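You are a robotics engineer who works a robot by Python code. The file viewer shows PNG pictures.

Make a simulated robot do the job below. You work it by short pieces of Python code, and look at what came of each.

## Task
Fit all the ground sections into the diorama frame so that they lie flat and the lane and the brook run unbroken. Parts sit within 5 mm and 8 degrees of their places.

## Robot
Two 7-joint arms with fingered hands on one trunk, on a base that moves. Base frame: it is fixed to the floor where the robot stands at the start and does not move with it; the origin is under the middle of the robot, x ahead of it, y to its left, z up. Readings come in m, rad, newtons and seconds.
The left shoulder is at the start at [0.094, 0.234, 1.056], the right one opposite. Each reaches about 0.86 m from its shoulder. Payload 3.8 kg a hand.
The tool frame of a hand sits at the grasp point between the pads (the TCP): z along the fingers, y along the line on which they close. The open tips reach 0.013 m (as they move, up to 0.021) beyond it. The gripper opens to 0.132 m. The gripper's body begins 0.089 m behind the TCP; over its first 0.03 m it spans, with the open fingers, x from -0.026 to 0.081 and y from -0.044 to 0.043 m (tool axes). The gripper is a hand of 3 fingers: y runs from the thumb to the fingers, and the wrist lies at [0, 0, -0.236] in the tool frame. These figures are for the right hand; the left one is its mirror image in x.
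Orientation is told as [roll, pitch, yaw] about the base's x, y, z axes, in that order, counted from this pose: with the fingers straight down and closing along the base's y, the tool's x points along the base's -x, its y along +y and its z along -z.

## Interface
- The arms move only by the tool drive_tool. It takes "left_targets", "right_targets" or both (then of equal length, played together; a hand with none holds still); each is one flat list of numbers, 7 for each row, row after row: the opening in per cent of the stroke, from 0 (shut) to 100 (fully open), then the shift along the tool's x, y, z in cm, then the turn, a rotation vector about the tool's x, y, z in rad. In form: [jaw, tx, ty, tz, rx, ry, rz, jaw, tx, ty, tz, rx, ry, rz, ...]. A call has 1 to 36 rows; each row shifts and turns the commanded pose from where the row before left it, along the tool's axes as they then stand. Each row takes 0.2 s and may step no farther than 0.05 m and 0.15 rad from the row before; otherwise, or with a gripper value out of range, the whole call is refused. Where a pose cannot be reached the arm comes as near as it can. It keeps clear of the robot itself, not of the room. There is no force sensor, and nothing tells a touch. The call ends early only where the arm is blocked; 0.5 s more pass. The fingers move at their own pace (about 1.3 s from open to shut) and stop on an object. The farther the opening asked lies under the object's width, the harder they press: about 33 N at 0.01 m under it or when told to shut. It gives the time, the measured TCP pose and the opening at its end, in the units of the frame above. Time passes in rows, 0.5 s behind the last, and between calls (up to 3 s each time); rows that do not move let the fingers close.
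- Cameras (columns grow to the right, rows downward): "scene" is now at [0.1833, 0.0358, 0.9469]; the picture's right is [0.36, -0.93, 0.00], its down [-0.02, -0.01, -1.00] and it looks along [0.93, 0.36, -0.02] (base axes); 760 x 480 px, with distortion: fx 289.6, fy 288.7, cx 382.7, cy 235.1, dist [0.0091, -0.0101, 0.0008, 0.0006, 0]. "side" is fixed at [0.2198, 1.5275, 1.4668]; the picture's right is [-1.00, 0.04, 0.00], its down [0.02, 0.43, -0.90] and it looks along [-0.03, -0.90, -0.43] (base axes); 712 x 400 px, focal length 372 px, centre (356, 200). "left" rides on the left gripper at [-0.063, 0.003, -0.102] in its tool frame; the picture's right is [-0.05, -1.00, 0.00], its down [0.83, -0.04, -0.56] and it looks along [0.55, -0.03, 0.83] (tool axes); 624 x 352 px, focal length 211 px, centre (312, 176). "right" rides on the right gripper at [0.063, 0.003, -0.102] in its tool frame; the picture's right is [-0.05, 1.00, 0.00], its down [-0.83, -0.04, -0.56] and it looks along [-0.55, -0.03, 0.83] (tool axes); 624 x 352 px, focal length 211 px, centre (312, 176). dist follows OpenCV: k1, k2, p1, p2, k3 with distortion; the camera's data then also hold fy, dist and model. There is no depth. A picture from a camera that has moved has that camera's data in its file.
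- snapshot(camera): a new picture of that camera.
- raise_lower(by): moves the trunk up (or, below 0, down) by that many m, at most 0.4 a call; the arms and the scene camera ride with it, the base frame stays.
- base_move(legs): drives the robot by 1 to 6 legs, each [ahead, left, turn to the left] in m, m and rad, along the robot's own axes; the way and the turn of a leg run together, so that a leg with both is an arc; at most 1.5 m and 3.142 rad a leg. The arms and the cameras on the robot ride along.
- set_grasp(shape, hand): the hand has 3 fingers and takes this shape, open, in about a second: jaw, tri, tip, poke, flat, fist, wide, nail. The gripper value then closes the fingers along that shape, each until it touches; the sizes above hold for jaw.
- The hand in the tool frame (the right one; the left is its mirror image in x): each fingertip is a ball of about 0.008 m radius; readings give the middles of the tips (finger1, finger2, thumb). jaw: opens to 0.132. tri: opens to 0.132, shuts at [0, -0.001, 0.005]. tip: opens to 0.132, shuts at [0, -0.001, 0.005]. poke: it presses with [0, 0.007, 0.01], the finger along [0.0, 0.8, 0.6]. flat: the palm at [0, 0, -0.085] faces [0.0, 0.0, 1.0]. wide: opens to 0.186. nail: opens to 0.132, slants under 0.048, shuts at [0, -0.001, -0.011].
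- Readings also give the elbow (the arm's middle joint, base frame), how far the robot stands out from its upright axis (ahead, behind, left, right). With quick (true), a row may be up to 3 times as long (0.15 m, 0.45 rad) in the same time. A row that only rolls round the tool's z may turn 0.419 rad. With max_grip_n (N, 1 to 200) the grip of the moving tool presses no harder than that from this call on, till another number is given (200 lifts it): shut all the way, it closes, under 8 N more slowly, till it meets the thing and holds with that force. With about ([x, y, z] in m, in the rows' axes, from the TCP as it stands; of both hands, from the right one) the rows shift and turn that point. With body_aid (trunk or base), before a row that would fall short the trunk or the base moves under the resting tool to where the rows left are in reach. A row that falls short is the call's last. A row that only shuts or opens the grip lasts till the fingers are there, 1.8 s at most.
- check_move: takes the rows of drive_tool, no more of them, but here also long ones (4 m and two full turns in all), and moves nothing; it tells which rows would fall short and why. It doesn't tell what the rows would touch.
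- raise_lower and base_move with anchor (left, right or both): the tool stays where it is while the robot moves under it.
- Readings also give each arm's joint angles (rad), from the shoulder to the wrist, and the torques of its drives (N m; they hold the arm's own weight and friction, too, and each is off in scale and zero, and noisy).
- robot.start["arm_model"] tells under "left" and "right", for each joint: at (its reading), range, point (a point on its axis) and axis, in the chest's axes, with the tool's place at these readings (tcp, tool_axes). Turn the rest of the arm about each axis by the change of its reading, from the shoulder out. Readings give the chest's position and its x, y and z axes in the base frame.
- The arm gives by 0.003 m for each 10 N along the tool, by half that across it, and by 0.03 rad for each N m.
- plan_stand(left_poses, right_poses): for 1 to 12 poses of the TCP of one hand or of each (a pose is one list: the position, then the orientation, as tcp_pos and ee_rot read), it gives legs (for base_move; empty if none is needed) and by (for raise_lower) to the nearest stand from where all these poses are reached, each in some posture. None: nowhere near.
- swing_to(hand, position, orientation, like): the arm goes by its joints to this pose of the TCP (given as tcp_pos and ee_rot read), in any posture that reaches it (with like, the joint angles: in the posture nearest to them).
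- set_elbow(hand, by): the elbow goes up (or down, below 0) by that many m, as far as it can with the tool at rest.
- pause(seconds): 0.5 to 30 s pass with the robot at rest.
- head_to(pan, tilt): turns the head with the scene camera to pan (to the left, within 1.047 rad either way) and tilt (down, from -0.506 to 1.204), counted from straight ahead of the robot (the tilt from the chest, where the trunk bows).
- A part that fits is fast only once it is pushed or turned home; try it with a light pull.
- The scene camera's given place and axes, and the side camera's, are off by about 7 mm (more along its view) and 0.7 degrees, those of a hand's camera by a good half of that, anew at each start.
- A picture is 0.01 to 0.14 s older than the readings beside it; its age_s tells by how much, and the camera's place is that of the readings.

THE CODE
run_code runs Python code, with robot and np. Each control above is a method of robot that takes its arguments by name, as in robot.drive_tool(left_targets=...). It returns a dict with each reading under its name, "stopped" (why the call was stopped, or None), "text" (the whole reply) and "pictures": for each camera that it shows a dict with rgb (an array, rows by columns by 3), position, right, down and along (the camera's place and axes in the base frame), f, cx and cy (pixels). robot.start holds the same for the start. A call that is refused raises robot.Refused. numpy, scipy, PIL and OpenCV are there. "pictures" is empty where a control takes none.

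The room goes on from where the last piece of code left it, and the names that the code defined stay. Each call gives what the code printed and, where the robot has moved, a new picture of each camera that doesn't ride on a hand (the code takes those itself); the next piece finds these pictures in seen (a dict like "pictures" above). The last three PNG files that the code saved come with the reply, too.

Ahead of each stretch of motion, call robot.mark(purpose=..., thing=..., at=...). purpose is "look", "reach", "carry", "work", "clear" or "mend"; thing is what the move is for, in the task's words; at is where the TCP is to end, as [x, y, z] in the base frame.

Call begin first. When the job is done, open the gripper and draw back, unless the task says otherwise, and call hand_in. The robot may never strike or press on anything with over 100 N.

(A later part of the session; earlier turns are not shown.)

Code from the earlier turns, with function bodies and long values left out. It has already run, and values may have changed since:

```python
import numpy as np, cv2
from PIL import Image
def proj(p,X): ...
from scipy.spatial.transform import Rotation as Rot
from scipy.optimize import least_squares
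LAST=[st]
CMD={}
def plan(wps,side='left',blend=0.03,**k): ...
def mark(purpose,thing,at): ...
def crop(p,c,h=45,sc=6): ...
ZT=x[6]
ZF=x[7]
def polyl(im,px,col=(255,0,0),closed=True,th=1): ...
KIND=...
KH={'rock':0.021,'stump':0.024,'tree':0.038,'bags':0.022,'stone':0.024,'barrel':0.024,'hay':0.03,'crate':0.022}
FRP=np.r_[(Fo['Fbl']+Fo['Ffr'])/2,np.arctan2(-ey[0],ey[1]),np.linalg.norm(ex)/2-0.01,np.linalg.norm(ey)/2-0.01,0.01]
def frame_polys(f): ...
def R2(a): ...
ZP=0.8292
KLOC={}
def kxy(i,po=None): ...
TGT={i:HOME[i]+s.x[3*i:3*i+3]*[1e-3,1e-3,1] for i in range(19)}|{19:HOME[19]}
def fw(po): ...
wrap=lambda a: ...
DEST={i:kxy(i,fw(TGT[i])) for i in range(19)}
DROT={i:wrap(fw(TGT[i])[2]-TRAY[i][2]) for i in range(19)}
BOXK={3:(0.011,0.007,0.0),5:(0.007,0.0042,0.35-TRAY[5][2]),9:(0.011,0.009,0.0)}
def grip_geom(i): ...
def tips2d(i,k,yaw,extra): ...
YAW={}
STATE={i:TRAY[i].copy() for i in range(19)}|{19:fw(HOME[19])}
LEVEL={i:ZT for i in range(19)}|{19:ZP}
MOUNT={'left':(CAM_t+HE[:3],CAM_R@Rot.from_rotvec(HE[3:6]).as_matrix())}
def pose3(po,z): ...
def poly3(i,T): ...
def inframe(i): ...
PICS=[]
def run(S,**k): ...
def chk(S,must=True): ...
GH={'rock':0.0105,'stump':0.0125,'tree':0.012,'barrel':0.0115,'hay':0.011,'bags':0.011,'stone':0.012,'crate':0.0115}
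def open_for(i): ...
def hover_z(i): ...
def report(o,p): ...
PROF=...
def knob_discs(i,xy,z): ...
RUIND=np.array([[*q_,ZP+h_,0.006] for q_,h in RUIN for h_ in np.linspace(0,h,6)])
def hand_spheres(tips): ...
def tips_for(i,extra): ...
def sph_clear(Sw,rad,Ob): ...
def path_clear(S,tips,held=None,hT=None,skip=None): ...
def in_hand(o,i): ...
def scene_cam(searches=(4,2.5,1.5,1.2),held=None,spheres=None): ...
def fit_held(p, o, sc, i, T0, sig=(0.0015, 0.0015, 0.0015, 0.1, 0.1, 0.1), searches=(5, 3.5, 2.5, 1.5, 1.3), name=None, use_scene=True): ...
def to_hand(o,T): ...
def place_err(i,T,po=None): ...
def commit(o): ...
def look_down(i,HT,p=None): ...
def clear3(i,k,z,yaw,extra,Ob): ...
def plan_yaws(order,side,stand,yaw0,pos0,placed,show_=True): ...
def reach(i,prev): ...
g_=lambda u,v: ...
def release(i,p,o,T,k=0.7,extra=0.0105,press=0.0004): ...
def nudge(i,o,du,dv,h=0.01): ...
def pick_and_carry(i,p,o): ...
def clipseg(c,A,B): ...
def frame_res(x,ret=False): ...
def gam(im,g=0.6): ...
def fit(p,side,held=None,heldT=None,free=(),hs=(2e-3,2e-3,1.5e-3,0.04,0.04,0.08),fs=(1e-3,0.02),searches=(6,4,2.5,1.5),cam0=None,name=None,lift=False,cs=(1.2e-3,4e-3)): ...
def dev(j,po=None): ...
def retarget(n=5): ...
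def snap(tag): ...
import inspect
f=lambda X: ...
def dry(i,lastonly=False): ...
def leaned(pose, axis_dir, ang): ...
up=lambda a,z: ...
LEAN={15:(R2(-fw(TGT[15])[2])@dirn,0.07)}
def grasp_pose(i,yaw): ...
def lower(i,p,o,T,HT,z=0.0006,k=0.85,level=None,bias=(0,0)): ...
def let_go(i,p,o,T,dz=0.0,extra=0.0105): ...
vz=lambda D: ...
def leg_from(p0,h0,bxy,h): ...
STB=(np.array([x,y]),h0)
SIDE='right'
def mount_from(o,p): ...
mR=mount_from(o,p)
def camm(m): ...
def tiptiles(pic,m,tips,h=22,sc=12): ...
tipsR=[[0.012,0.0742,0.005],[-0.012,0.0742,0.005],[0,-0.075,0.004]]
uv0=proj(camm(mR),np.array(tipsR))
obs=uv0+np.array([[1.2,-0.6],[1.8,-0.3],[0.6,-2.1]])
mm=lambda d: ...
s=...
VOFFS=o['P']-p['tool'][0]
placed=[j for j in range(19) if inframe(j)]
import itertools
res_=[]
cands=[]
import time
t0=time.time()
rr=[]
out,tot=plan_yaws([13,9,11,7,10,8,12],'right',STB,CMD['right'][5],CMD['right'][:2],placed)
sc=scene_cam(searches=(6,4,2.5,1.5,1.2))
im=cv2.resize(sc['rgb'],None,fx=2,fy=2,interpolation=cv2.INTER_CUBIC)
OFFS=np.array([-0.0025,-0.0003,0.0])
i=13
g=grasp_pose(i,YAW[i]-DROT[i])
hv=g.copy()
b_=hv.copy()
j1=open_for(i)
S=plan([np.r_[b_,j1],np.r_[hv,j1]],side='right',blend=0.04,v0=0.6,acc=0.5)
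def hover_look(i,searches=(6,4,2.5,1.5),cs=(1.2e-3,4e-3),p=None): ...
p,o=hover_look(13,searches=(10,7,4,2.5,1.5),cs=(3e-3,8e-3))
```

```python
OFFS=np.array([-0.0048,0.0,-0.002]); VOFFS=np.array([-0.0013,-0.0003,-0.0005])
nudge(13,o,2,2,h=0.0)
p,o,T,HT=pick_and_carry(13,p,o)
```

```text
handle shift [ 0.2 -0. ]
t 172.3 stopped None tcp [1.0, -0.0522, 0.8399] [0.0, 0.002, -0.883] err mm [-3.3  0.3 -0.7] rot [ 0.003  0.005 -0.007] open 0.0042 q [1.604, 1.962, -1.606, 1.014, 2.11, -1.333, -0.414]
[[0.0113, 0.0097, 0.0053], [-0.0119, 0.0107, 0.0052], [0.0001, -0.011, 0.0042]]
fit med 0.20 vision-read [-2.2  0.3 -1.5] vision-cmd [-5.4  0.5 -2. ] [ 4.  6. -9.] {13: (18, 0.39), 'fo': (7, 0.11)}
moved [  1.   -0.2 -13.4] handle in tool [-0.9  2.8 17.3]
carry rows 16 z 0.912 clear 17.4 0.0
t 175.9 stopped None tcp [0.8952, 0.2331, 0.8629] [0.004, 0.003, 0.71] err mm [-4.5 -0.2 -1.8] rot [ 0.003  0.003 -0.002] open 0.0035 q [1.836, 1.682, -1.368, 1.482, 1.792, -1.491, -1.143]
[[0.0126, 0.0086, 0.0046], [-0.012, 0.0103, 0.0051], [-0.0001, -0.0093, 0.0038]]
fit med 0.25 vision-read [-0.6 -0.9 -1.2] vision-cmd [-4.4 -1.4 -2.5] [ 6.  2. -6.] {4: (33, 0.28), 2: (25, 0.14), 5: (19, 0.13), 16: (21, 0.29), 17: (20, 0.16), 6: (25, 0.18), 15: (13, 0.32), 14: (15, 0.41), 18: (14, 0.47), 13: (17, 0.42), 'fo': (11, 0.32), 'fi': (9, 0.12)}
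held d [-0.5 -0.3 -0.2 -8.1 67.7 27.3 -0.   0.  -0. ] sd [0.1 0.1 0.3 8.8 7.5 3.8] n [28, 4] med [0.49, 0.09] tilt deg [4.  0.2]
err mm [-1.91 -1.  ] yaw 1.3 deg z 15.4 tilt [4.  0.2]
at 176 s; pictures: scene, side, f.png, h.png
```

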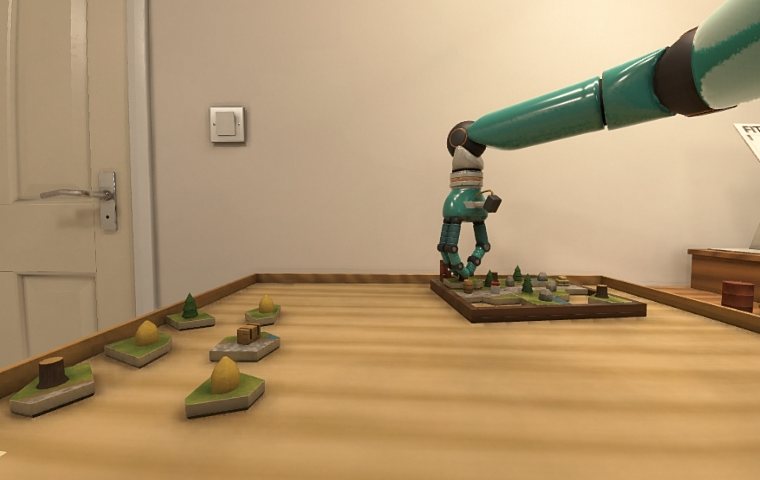

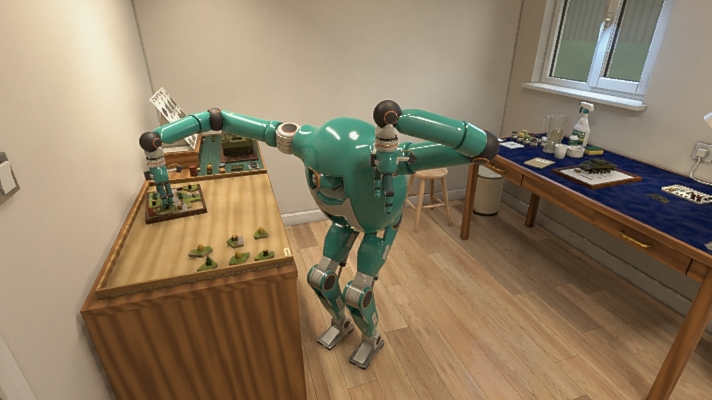

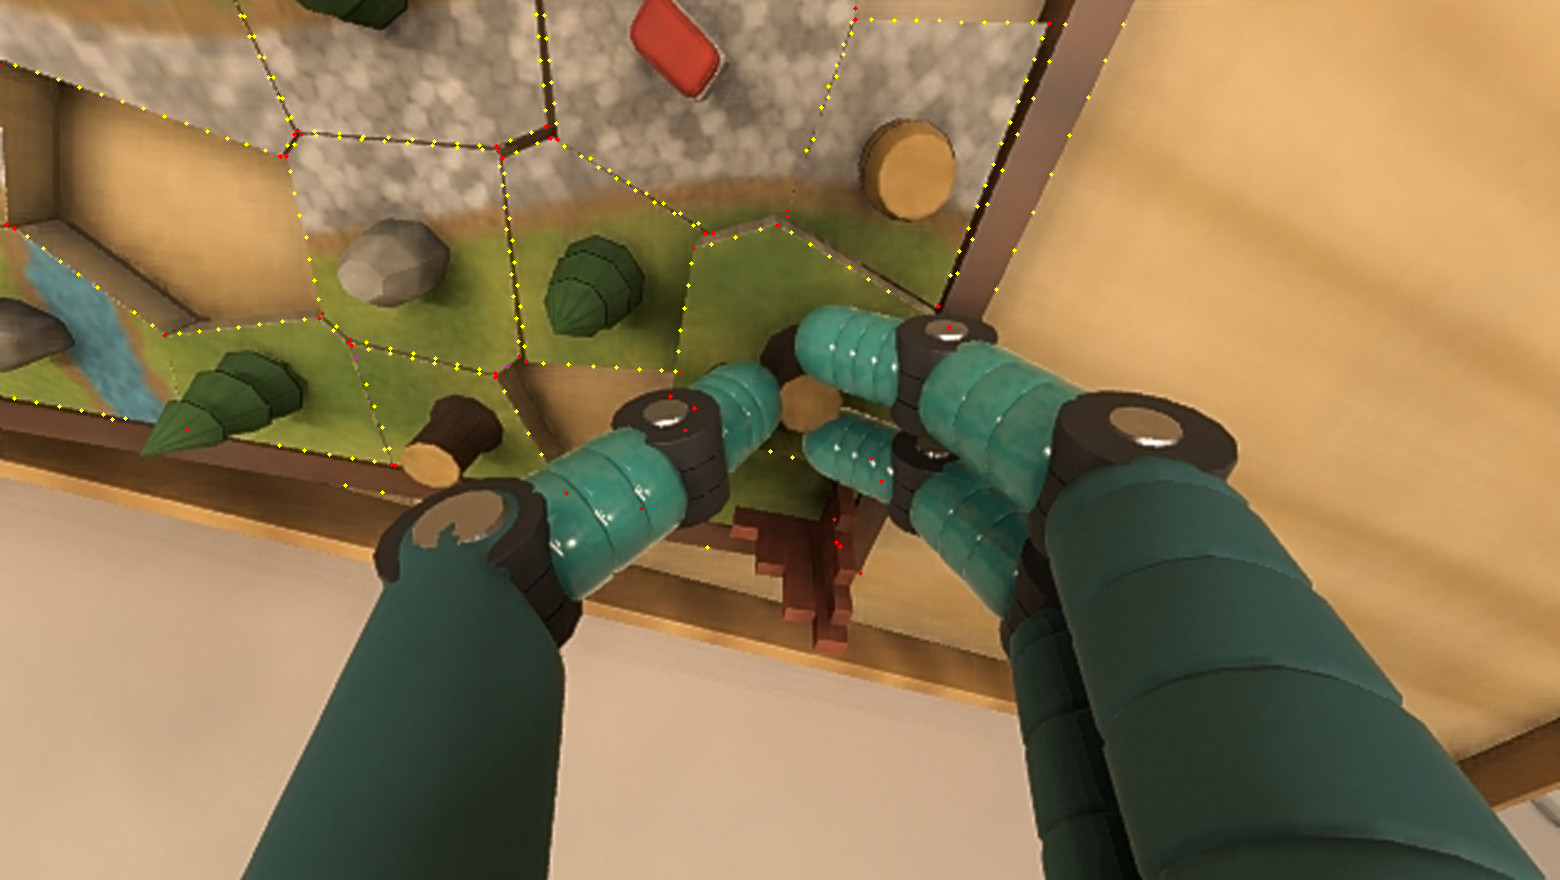

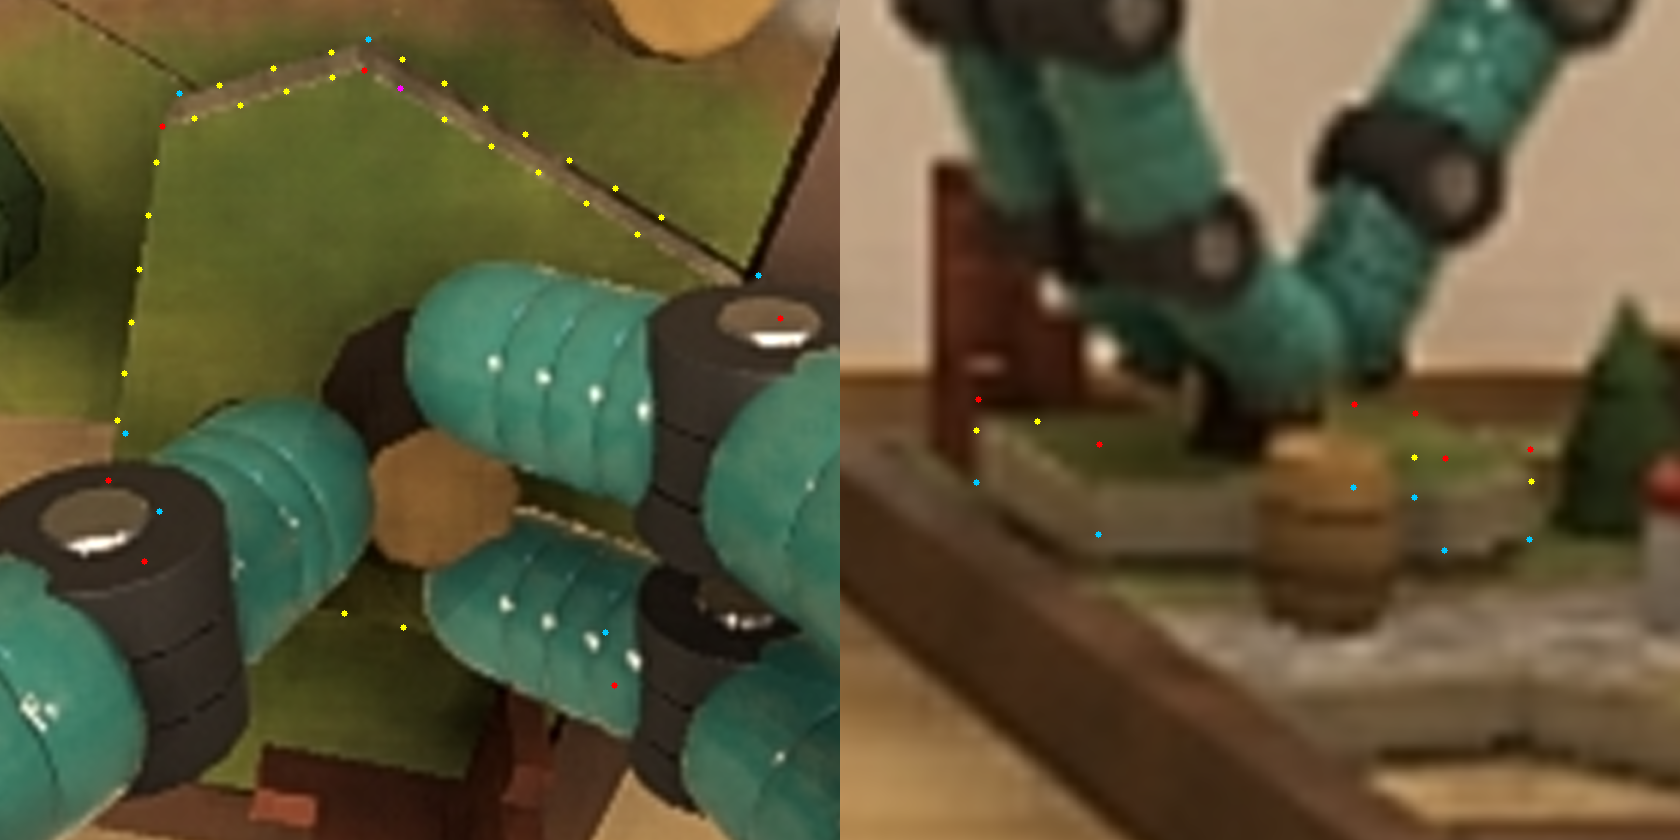

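```python
def cmp_grip(i,p,ctr=(322,140),h=62,s=7):
    pg=[a for a in PICS if a['tag']=='grip%d'%i][-1]; ims=[crop(pg,ctr,h,s).copy(),crop(p,ctr,h,s).copy()]
    for im in ims:
        for x in range(0,2*h*s,10*s): im[:,x]=(im[:,x]*0.5+127).astype(np.uint8); im[x,:]=(im[x,:]*0.5+127).astype(np.uint8)
    Image.fromarray(np.hstack(ims)).save('z.png'); return pg
pg=cmp_grip(13,p)
HTg=in_hand(pg['fit'],13); sc=scene_cam(held=13); print((sc['d']*1e3).round(1))
T0=(o['P']+o['R']@HTg[0]-[0,0,0.003],o['R']@HTg[1])
T2,sd_=fit_held(p,o,sc,13,T0,sig=(1.2e-3,1.2e-3,2e-3,0.03,0.03,0.04),name='h.png'); print(place_err(13,T2))
```

```text
[ 0.8 -0.5  0.3 -1.2  0.8 -0.1]
held d [ -0.4   0.   -0.4 -21.2  -3.   26.4  -0.1  -0.2  -0.1] sd [0.1 0.1 0.3 9.4 8.3 4. ] n [25, 6] med [0.55, 0.69] tilt deg [-0.   0.9]
err mm [-0.65 -1.43] yaw 1.2 deg z 12.3 tilt [-0.   0.9]
at 176 s; pictures: z.png, h.png
```

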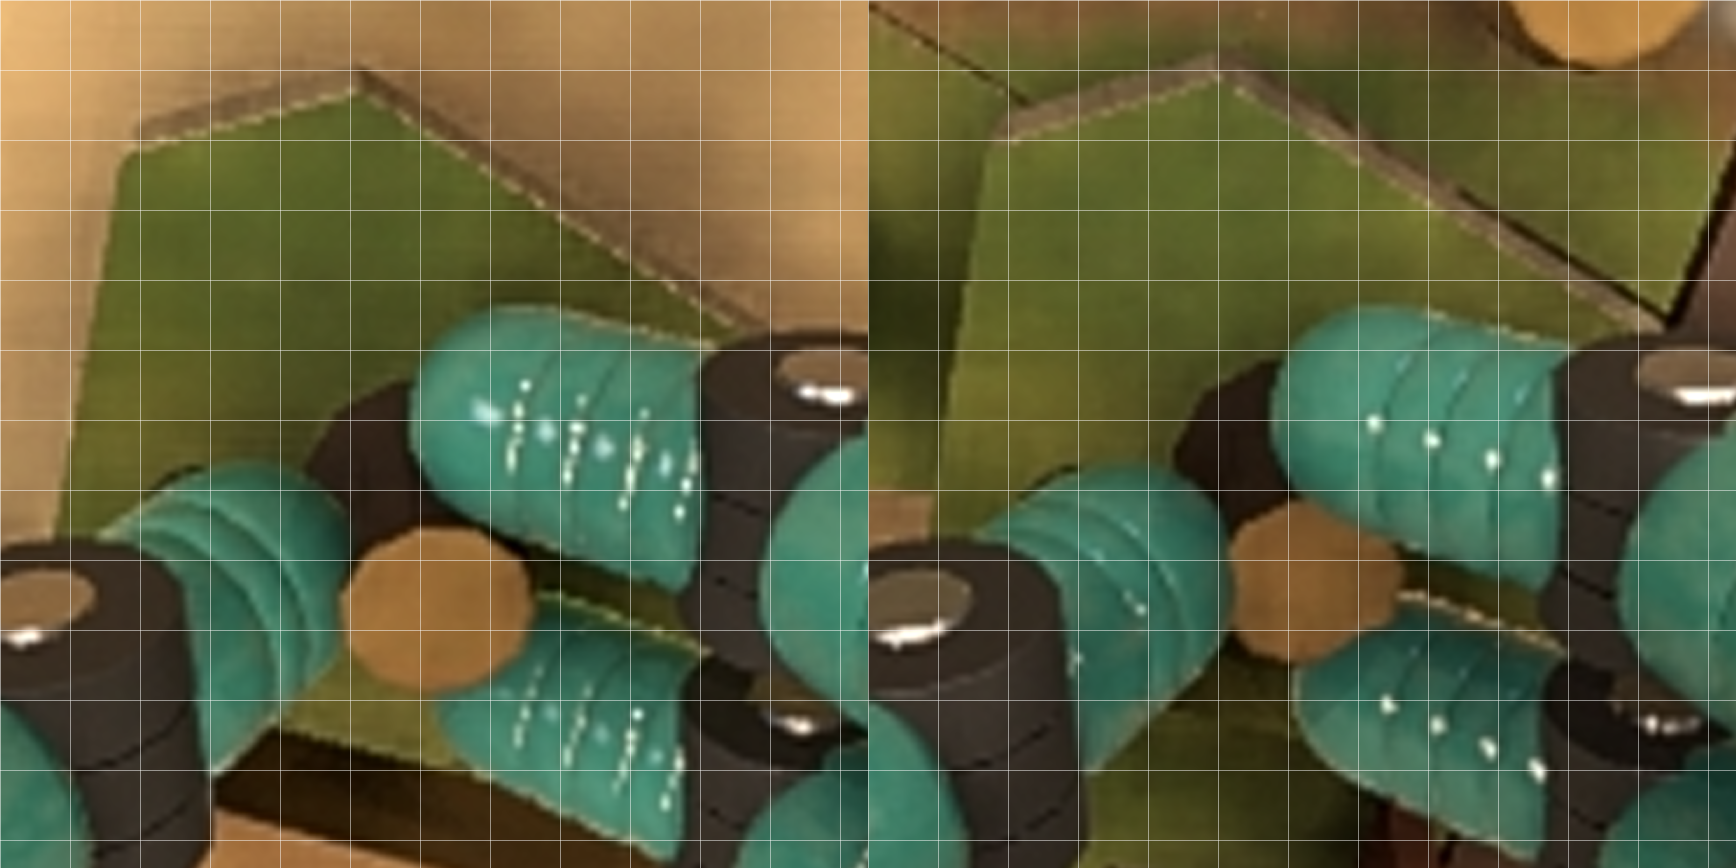

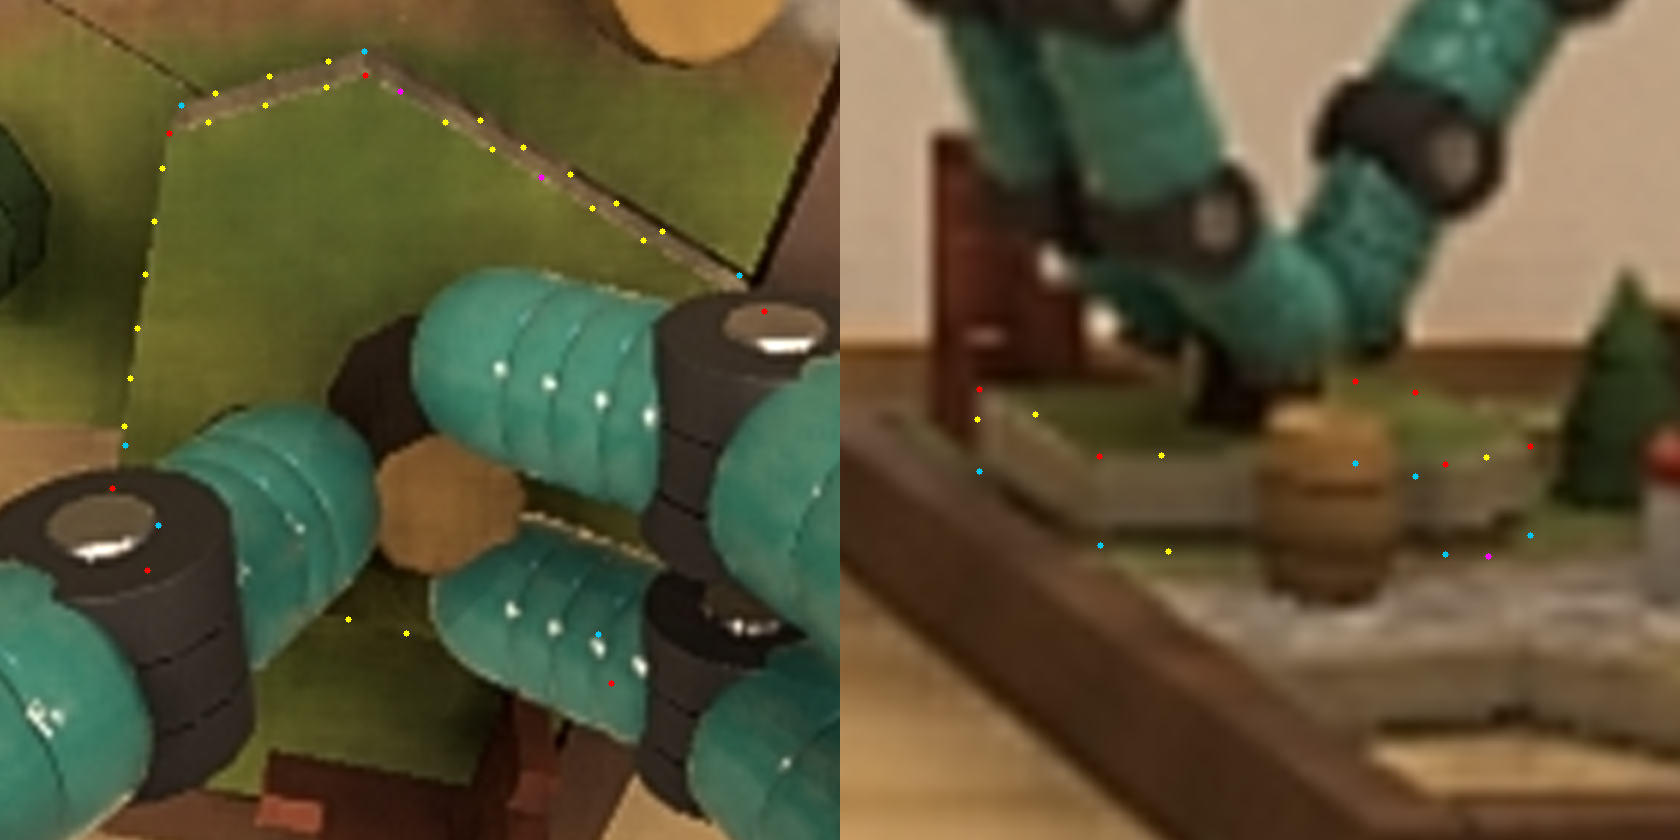

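```python
ray_=o['cam']['position']-T2[0]; T=(T2[0]+ray_/ray_[2]*0.0004,T2[1]); HT=to_hand(o,T); print(place_err(13,T))
OFFS=np.array([-0.0047,-0.0008,-0.002])
lower(13,p,o,T,HT,z=0.0004,k=0.9)
p,o,T=look_down(13,HT)
Image.fromarray(crop(p,(322,140),70,6)).save('z.png')
```

```text
err mm [-0.84 -1.49] yaw 1.2 deg z 12.7 tilt [-0.   0.9]
tightest seams [((7, 17), [-0.2, 0.2]), ((7, -4), [-0.1, -0.0]), ((10, -2), [-0.1, -0.0]), ((6, 12), [-0.1, 0.7]), ((2, 11), [0.0, 0.3])]
t 177.1 stopped None tcp [0.8966, 0.2341, 0.8518] [0.003, 0.003, 0.69] err mm [-3.2 -0.9 -0.6] rot [ 0.002  0.002 -0.003] open 0.0035 q [1.815, 1.674, -1.374, 1.484, 1.789, -1.463, -1.122]
[[0.0126, 0.0086, 0.0046], [-0.012, 0.0103, 0.0051], [-0.0001, -0.0093, 0.0038]]
fit med 0.23 vision-read [-1.1 -1.7 -1.5] vision-cmd [-4.7 -1.6 -1.4] [ 7.  2. -4.] {4: (35, 0.26), 19: (1, 0.73), 2: (24, 0.21), 5: (24, 0.25), 16: (23, 0.24), 17: (18, 0.18), 6: (27, 0.12), 15: (10, 0.19), 14: (15, 0.28), 18: (15, 0.53), 13: (14, 0.24), 'fo': (11, 0.24), 'fi': (9, 0.06)}
in hand [-0.2  0.1  0.1 -3.  -1.7 -0. ] err mm [-0.18  0.03] yaw 0.1 deg z 1.5 tilt [0.  0.6] others {14: [0.2, -0.2, 3.9]}
at 177 s; pictures: scene, side, f.png, z.png
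```

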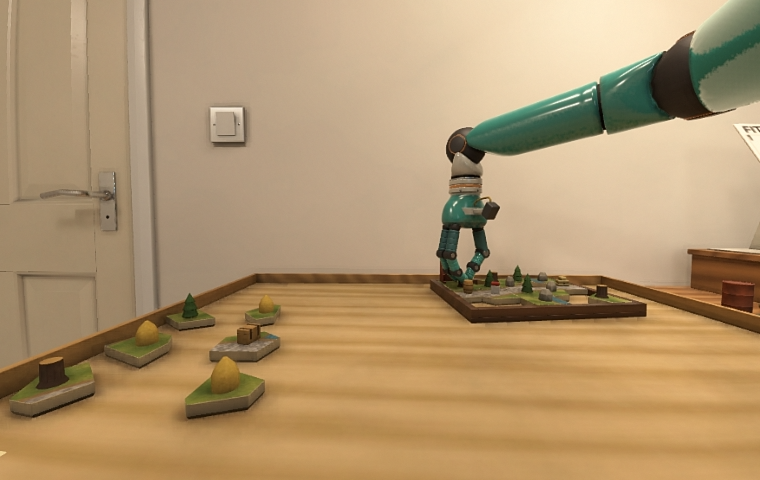

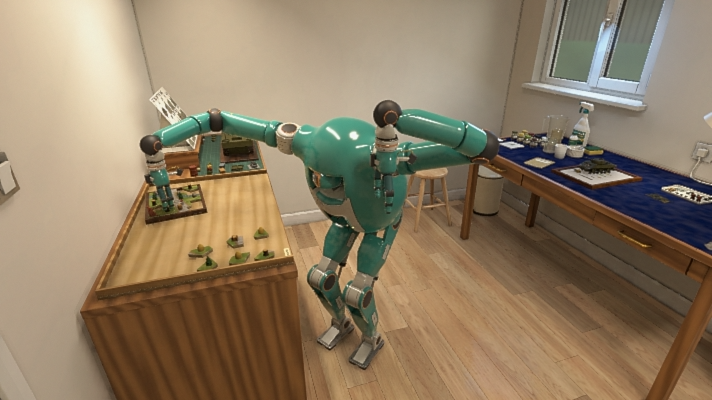

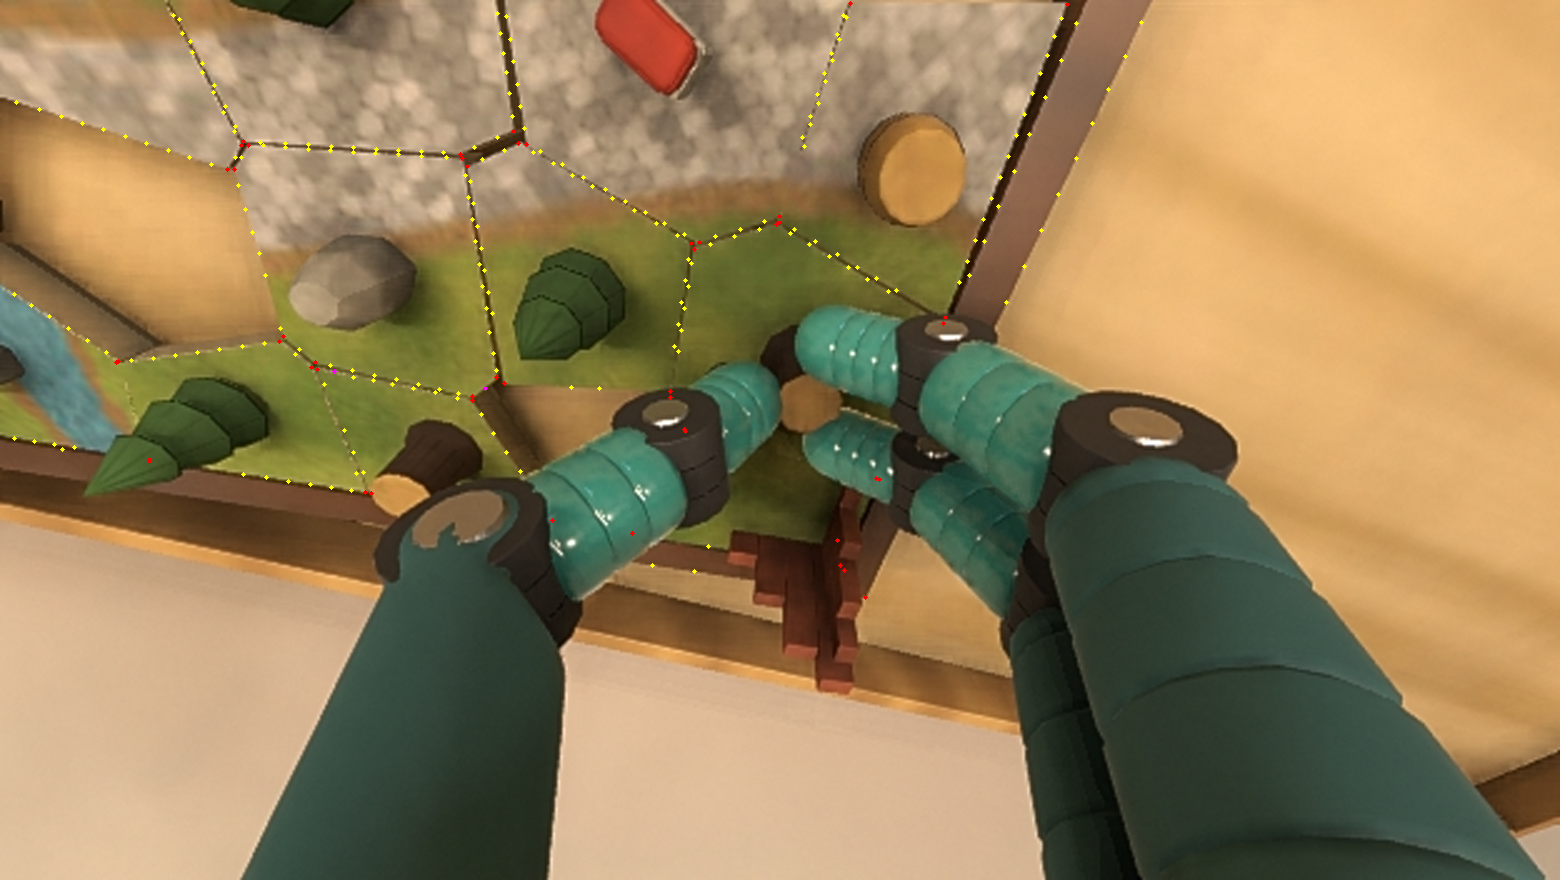

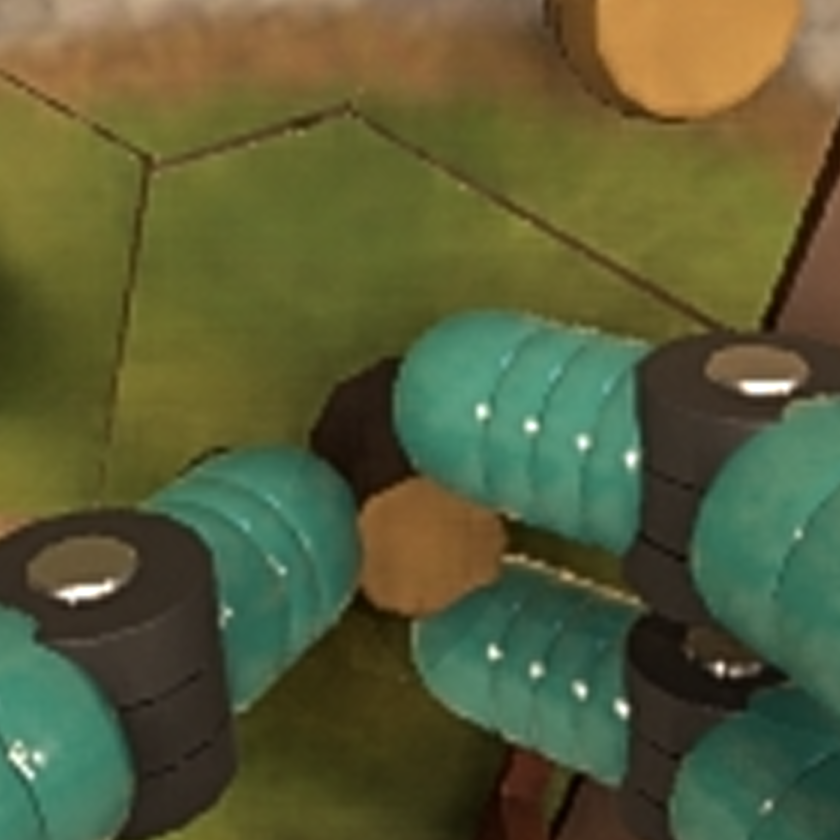

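```python
p,o=release(13,p,o,T,k=0.5,press=0.0); print(dev(13))
```

```text
t 178.4 stopped None tcp [0.8956, 0.2347, 0.8503] [0.005, 0.003, 0.69] err mm [-4.2 -0.3 -0.7] rot [ 0.004  0.004 -0.003] open 0.016 q [1.812, 1.67, -1.374, 1.484, 1.789, -1.459, -1.121]
[[0.0116, 0.0157, 0.0047], [-0.0118, 0.0164, 0.0052], [0.0002, -0.0178, 0.0042]]
fit med 0.23 vision-read [-1.5 -0.8 -1.1] vision-cmd [-5.  -0.8 -1.7] [ 8.  3. -4.] {4: (32, 0.28), 19: (3, 0.81), 2: (25, 0.18), 5: (27, 0.23), 16: (22, 0.32), 17: (17, 0.14), 6: (29, 0.11), 15: (8, 0.16), 14: (14, 0.1), 18: (13, 0.3), 13: (18, 0.72), 'fo': (12, 0.15), 'fi': (9, 0.03)}
rest err mm [0.13 0.36] yaw -0.5 deg z 0.0 tilt [0. 0.]
tightest seams [((7, 17), [-0.2, 0.2]), ((7, -4), [-0.2, -0.1]), ((10, -2), [-0.2, -0.1]), ((6, 12), [-0.1, 0.5]), ((12, -2), [0.0, 0.2])]
[0.3, 0.4, -0.1]
at 178 s; pictures: scene, side, r.png
```

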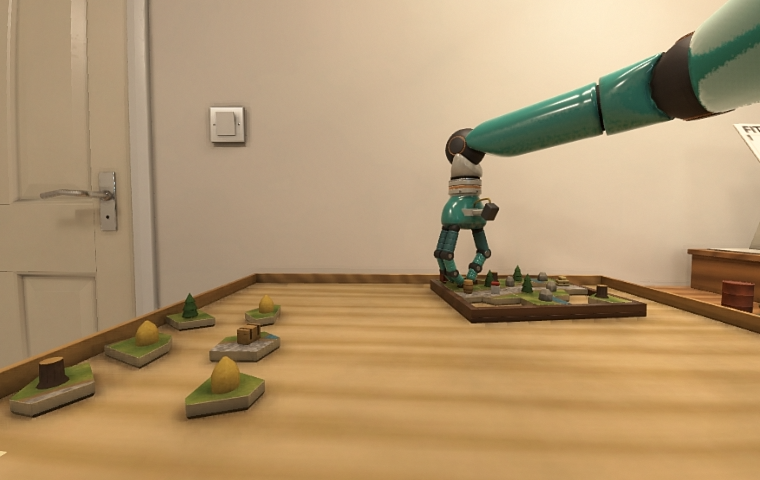

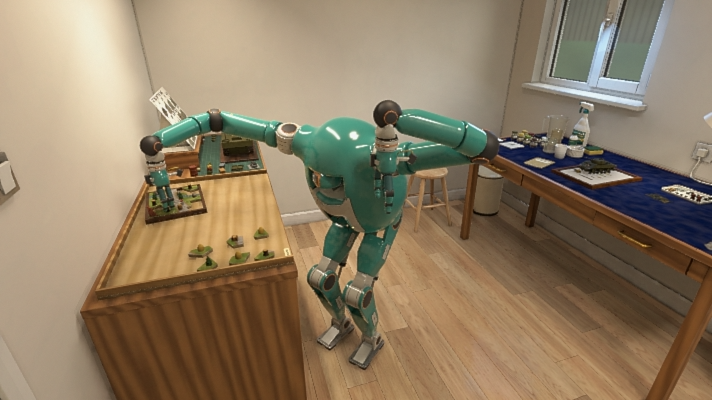

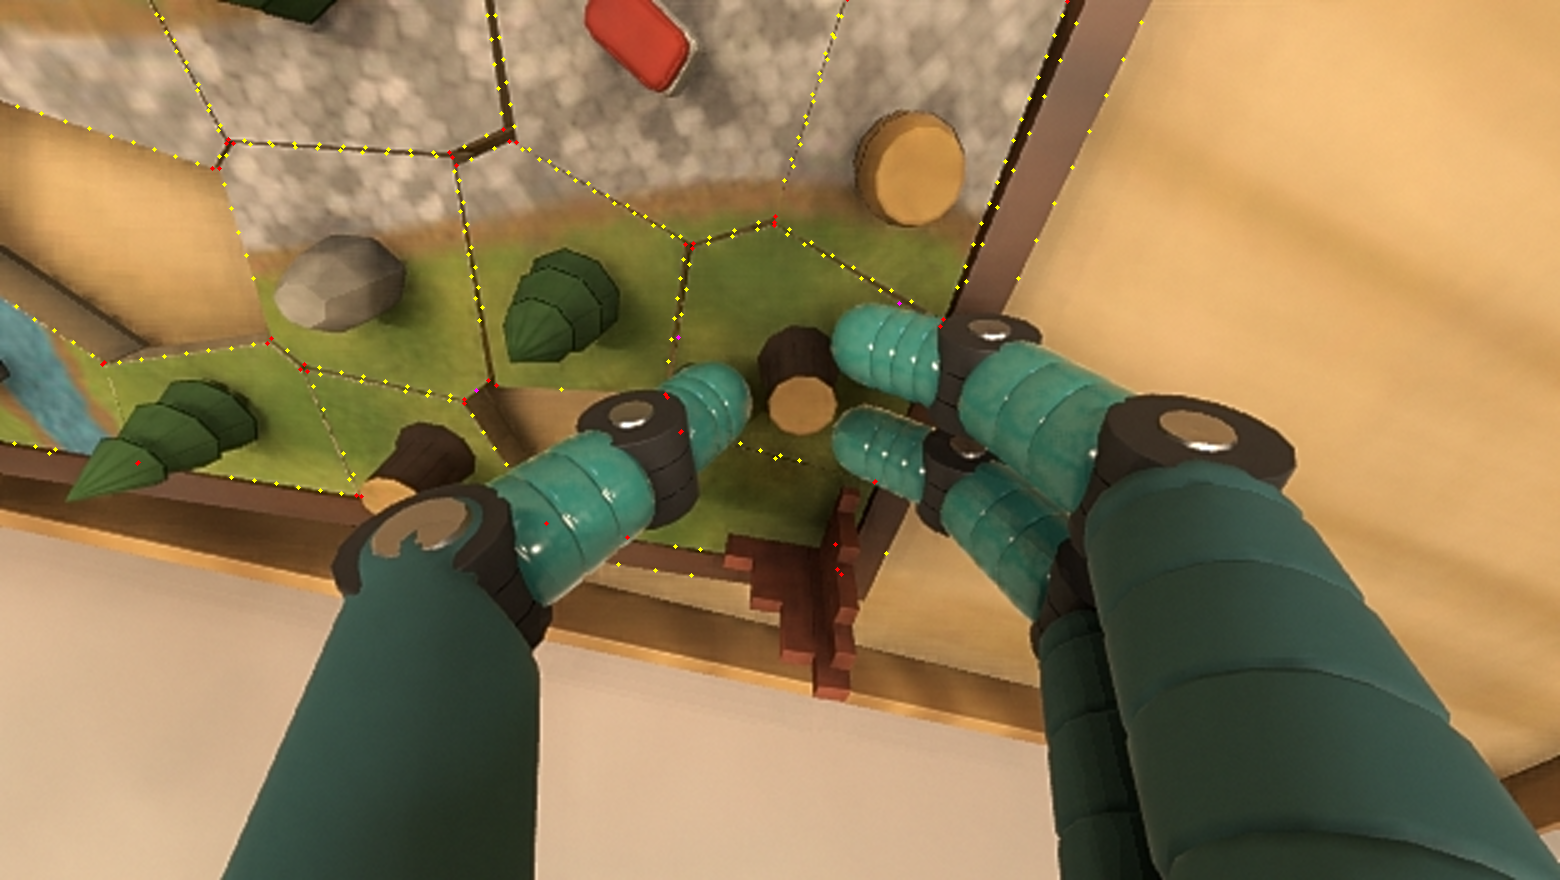

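```python
i=9
p,o=reach(9,13)
```

```text
reach rows 12 z 0.895 clear 11.4
t 181.3 stopped None tcp [0.5884, 0.4487, 0.8637] [-0.001, -0.004, 0.215] err mm [-2.8  0.8 -0.6] rot [-0.    -0.004 -0.003] open 0.0314 q [2.091, 1.035, -1.375, 1.817, 1.728, -1.527, 0.367]
fit med 0.50 vision-read [ 0.4 -2.  -1.4] vision-cmd [-2.1 -1.  -1.2] [ 3. -4. -5.] {7: (10, 0.26), 9: (24, 0.57), 10: (32, 0.43), 11: (8, 0.75), 'fo': (8, 0.56), 'fi': (7, 0.83), 'fb': (2, 5.3)}
section off by [0.  0.2 0.3]
at 181 s; pictures: scene, side, f.png, k.png
```

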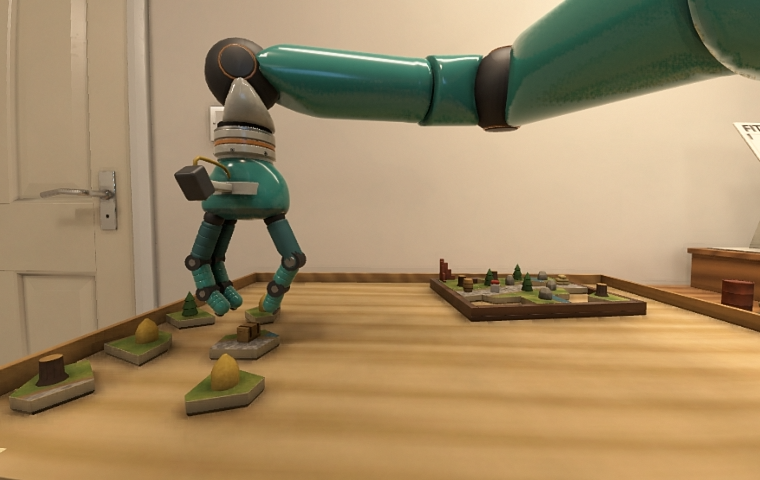

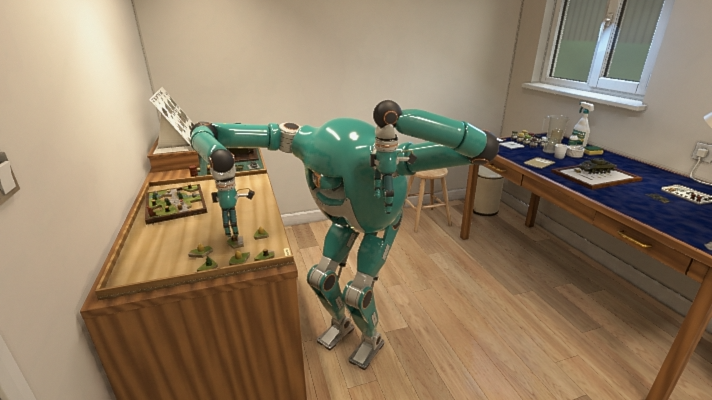

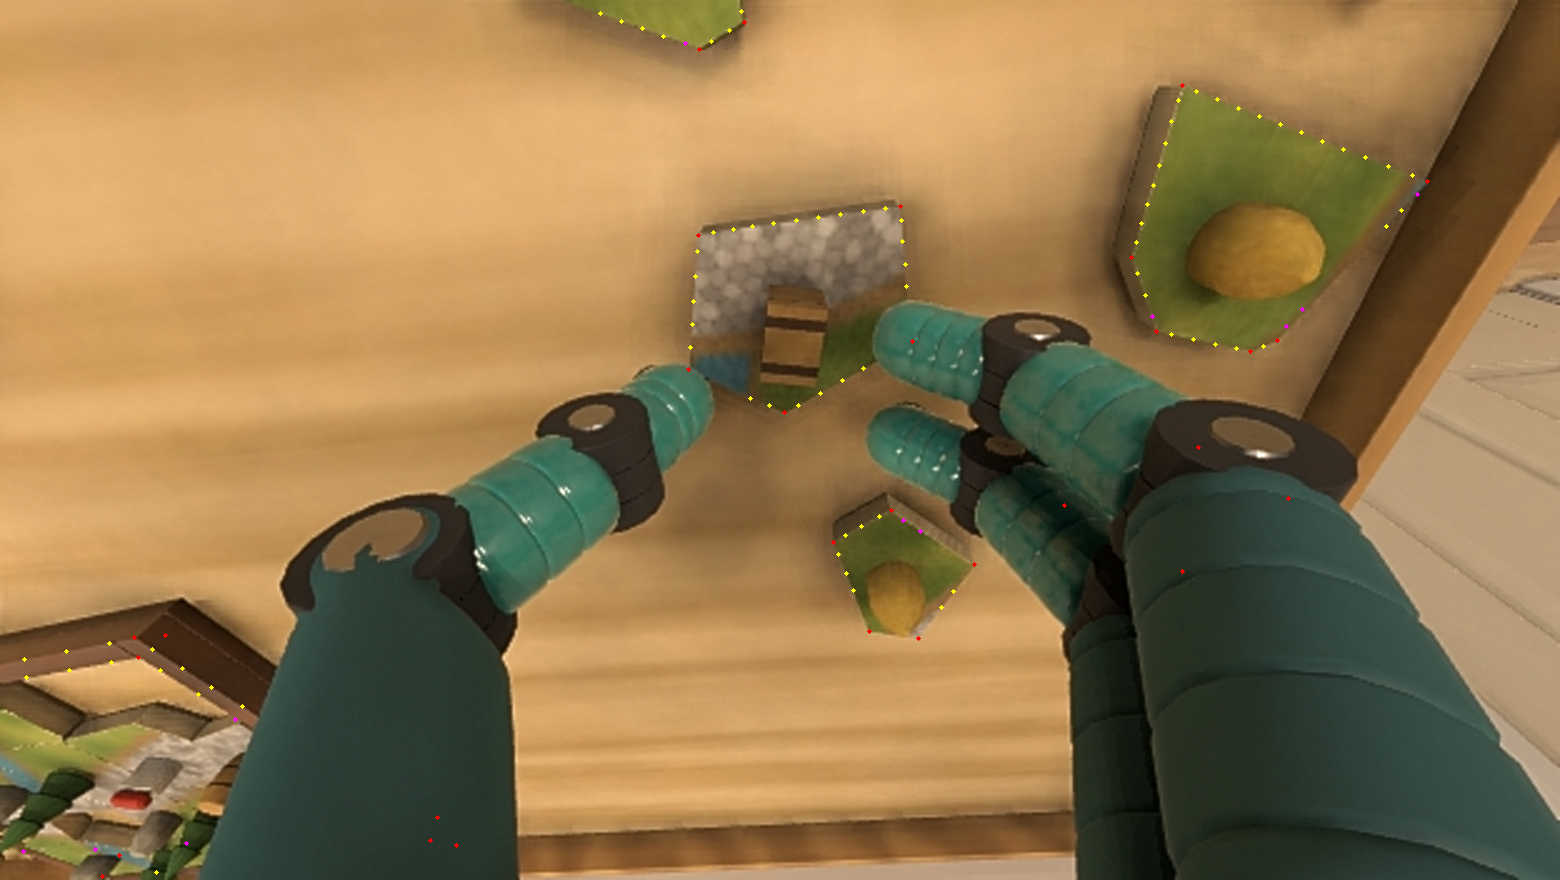

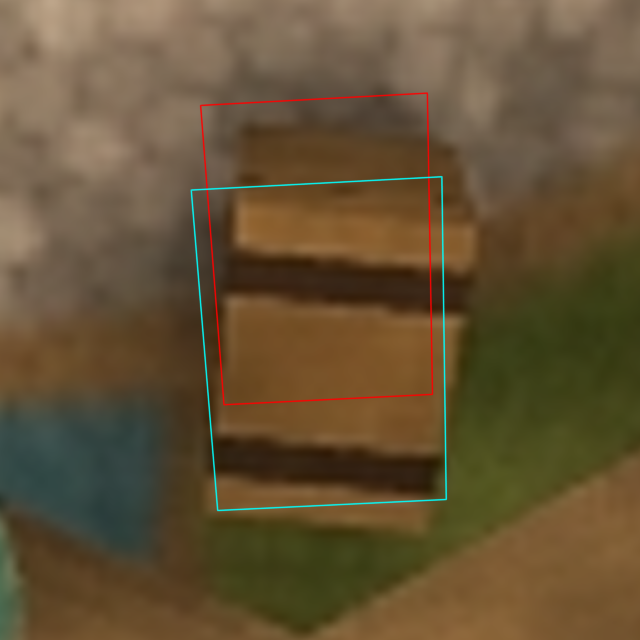

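```python
c=o['cam']; k=kxy(9,STATE[9]); ctr=np.round(proj(c,np.r_[k,ZT+0.01])[0])
top=np.array([[237,200],[480,222],[430,533],[207,512]])/10-32+ctr; bot=np.array([[243,124],[455,143]])/10-32+ctr
yaw_t=CMD['right'][5]
def boxpts(x):
    cx,cy,an,a,b,h=x; f_=np.array([np.cos(an),np.sin(an)]); l_=np.array([-np.sin(an),np.cos(an)]); C=np.array([cx,cy])
    P_=np.array([C-a*f_-b*l_,C-a*f_+b*l_,C+a*f_+b*l_,C+a*f_-b*l_])
    return np.r_[np.c_[P_,np.full(4,ZT+h)],np.c_[P_[:2],np.full(2,ZT)]]
s=least_squares(lambda x:(proj(c,boxpts(x))-np.r_[top,bot]).ravel(),np.r_[k,yaw_t,0.0104,0.007,0.0154],x_scale=[1e-3,1e-3,.05,1e-3,1e-3,1e-3]); print(s.x.round(4),s.fun.round(2),k,yaw_t)
KLOC[9]=R2(-STATE[9][2])@(s.x[:2]-STATE[9][:2]); BOXK[9]=(s.x[3],s.x[4],s.x[2]-np.pi/2-STATE[9][2]); KH['crate']=s.x[5]; PROF['crate']=([0,s.x[5]*1e3],[12.5,12.5])
po=fw(TGT[9]); DEST[9]=po[:2]+R2(po[2])@KLOC[9]; DROT[9]=wrap(po[2]-STATE[9][2])
placed=[j for j in range(19) if inframe(j)]
ob=np.concatenate([knob_discs(j,kxy(j,STATE[j]),ZP) for j in placed]+[RUIND])
for y in (s.x[2]+DROT[9],s.x[2]+DROT[9]+np.pi): print(round(y,3),[round(clear3(9,DEST[9],ZP,y,e,ob)*1e3,1) for e in(0,0.003,0.0045,0.0055)])
print(grip_geom(9),GH['crate'])
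```

```text
[0.5885 0.4481 0.0658 0.0103 0.007  0.0141] [-0.03  0.01 -0.36  0.11 -0.15 -0.09  0.22  0.08 -0.18 -0.18  0.53  0.06] [0.5866303  0.44693258] 0.21820456171740332
0.076 [np.float64(2.2), np.float64(1.3), np.float64(0.9), np.float64(0.7)]
3.217 [np.float64(12.2), np.float64(9.8), np.float64(8.6), np.float64(7.7)]
(np.float64(0.014847760073013767), np.float64(0.015032046479254449), np.float64(-0.0004078567968796589), np.float64(0.012879806552268214)) 0.0105
at 181 s; pictures: none, as the robot has not moved
```

```python
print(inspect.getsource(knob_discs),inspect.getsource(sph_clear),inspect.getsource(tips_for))
y=s.x[2]+DROT[9]
for j in placed:
    ob_=knob_discs(j,kxy(j,STATE[j]),ZP); cl=[round(clear3(9,DEST[9],ZP,y,e,ob_)*1e3,1) for e in(0,0.003,0.0055)]
    if min(cl)<15: print(j,KIND[j],cl,((kxy(j,STATE[j])-DEST[9])@R2(y)*1e3).round(1))
for e in (0,0.003,0.0055):
    HS_=hand_spheres(tips_for(9,e)); print(e,(HS_[:8]*1e3).round(1).tolist())
print(knob_discs(4,kxy(4,STATE[4]),ZP).round(4))
```

```text
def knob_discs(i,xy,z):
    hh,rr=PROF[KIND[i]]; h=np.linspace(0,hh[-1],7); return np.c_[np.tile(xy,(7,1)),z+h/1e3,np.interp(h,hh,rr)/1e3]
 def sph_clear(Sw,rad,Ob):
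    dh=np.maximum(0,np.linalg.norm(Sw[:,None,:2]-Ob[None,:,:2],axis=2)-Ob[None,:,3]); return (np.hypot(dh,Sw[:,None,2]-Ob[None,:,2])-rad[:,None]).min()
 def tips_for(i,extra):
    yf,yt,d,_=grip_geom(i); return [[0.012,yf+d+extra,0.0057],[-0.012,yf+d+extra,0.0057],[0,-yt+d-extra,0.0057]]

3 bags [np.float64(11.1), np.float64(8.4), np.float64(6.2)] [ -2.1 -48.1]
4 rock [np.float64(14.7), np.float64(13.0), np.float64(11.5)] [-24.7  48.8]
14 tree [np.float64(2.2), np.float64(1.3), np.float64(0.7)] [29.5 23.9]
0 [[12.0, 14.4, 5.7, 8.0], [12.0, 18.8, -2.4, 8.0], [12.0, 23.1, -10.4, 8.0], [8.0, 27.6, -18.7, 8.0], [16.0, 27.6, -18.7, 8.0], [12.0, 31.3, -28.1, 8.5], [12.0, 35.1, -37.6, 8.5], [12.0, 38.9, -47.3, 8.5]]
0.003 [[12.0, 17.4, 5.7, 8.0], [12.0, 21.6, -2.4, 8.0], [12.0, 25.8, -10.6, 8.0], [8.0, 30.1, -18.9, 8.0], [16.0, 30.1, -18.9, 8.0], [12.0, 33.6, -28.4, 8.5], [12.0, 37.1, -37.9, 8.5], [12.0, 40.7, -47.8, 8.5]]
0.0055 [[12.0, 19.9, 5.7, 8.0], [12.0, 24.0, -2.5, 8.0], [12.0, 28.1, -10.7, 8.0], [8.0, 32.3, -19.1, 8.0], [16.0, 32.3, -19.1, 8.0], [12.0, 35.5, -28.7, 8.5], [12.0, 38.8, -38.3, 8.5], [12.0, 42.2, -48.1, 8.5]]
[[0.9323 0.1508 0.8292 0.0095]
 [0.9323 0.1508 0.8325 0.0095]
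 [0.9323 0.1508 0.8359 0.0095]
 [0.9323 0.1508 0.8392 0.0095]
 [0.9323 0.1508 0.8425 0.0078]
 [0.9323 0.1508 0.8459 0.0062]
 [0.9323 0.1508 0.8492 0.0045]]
at 181 s; pictures: none, as the robot has not moved
```

```python
GOFF={9:-0.0014}
def grasp_pose(i,yaw):
    k=kxy(i,STATE[i])+GOFF.get(i,0)*np.array([np.cos(yaw),np.sin(yaw)]); d=grip_geom(i)[2]
    g=np.r_[k-d*np.array([-np.sin(yaw),np.cos(yaw)]),LEVEL[i]+GH[KIND[i]]+0.0045,0,0,yaw]
    if i in LEAN:
        dr=R2(STATE[i][2])@LEAN[i][0]; g=leaned(g,dr,LEAN[i][1]); g[:2]-=0.0045*LEAN[i][1]*dr; g[2]+=0.0005
    return g
YAW[9]=s.x[2]+DROT[9]; GH['crate']=0.009
p,o,T,HT=pick_and_carry(9,p,o)
if T is not None: pg=cmp_grip(9,p)
```

```text
t 183.3 stopped None tcp [0.5859, 0.4487, 0.8351] [-0.002, 0.003, 0.072] err mm [-3.3 -0.7 -0.8] rot [ 0.    -0.001  0.001] open 0.0164 q [2.039, 1.014, -1.408, 1.817, 1.684, -1.47, 0.515]
[[0.0119, 0.0116, 0.0046], [-0.0116, 0.0126, 0.0047], [0.0, -0.0226, 0.0038]]
fit med 0.70 vision-read [-0.2 -1.2 -1. ] vision-cmd [-2.8 -1.6 -1.3] [ 3. -1. -0.] {7: (4, 0.58), 8: (10, 0.78), 9: (19, 0.36), 10: (34, 0.86), 11: (17, 1.27), 'fo': (6, 0.58), 'fi': (4, 0.58)}
moved [ -0.1  -2.  -19.5] handle in tool [-1.9 -2.  13.4]
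carry rows 17 z 0.912 clear 3.3 2.7
t 187.1 stopped None tcp [0.9607, 0.105, 0.8587] [0.003, 0.004, 0.099] err mm [-2.6 -1.6 -2.1] rot [ 0.003  0.001 -0.001] open 0.0 q [1.754, 1.859, -1.442, 1.307, 1.881, -1.438, -0.915]
[[0.0115, 0.0028, 0.0049], [-0.0122, 0.0024, 0.0048], [0.0007, -0.0057, 0.003]]
fit med 0.19 vision-read [-2.5 -0.7 -0.8] vision-cmd [-4.9 -2.3 -2.8] [ 3. -1. -4.] {4: (28, 0.24), 19: (22, 0.48), 2: (25, 0.17), 16: (21, 0.06), 17: (23, 0.35), 1: (18, 0.06), 3: (22, 0.19), 15: (5, 0.04), 14: (2, 0.66), 18: (7, 0.23), 13: (14, 0.09), 9: (5, 0.71), 'fo': (22, 0.2), 'fi': (16, 0.33), 'fb': (3, 0.54)}
held d [-0.9 -0.4 -0.1 -9.8 42.3  1.9 -0.  -0.  -0. ] sd [ 0.3  0.2  0.5 24.  24.8  7.5] n [14, 2] med [0.13, 0.26] tilt deg [2.4 0.4]
err mm [-2.32 -1.14] yaw -0.1 deg z 15.5 tilt [2.4 0.4]
at 187 s; pictures: scene, side, f.png, h.png, z.png
```

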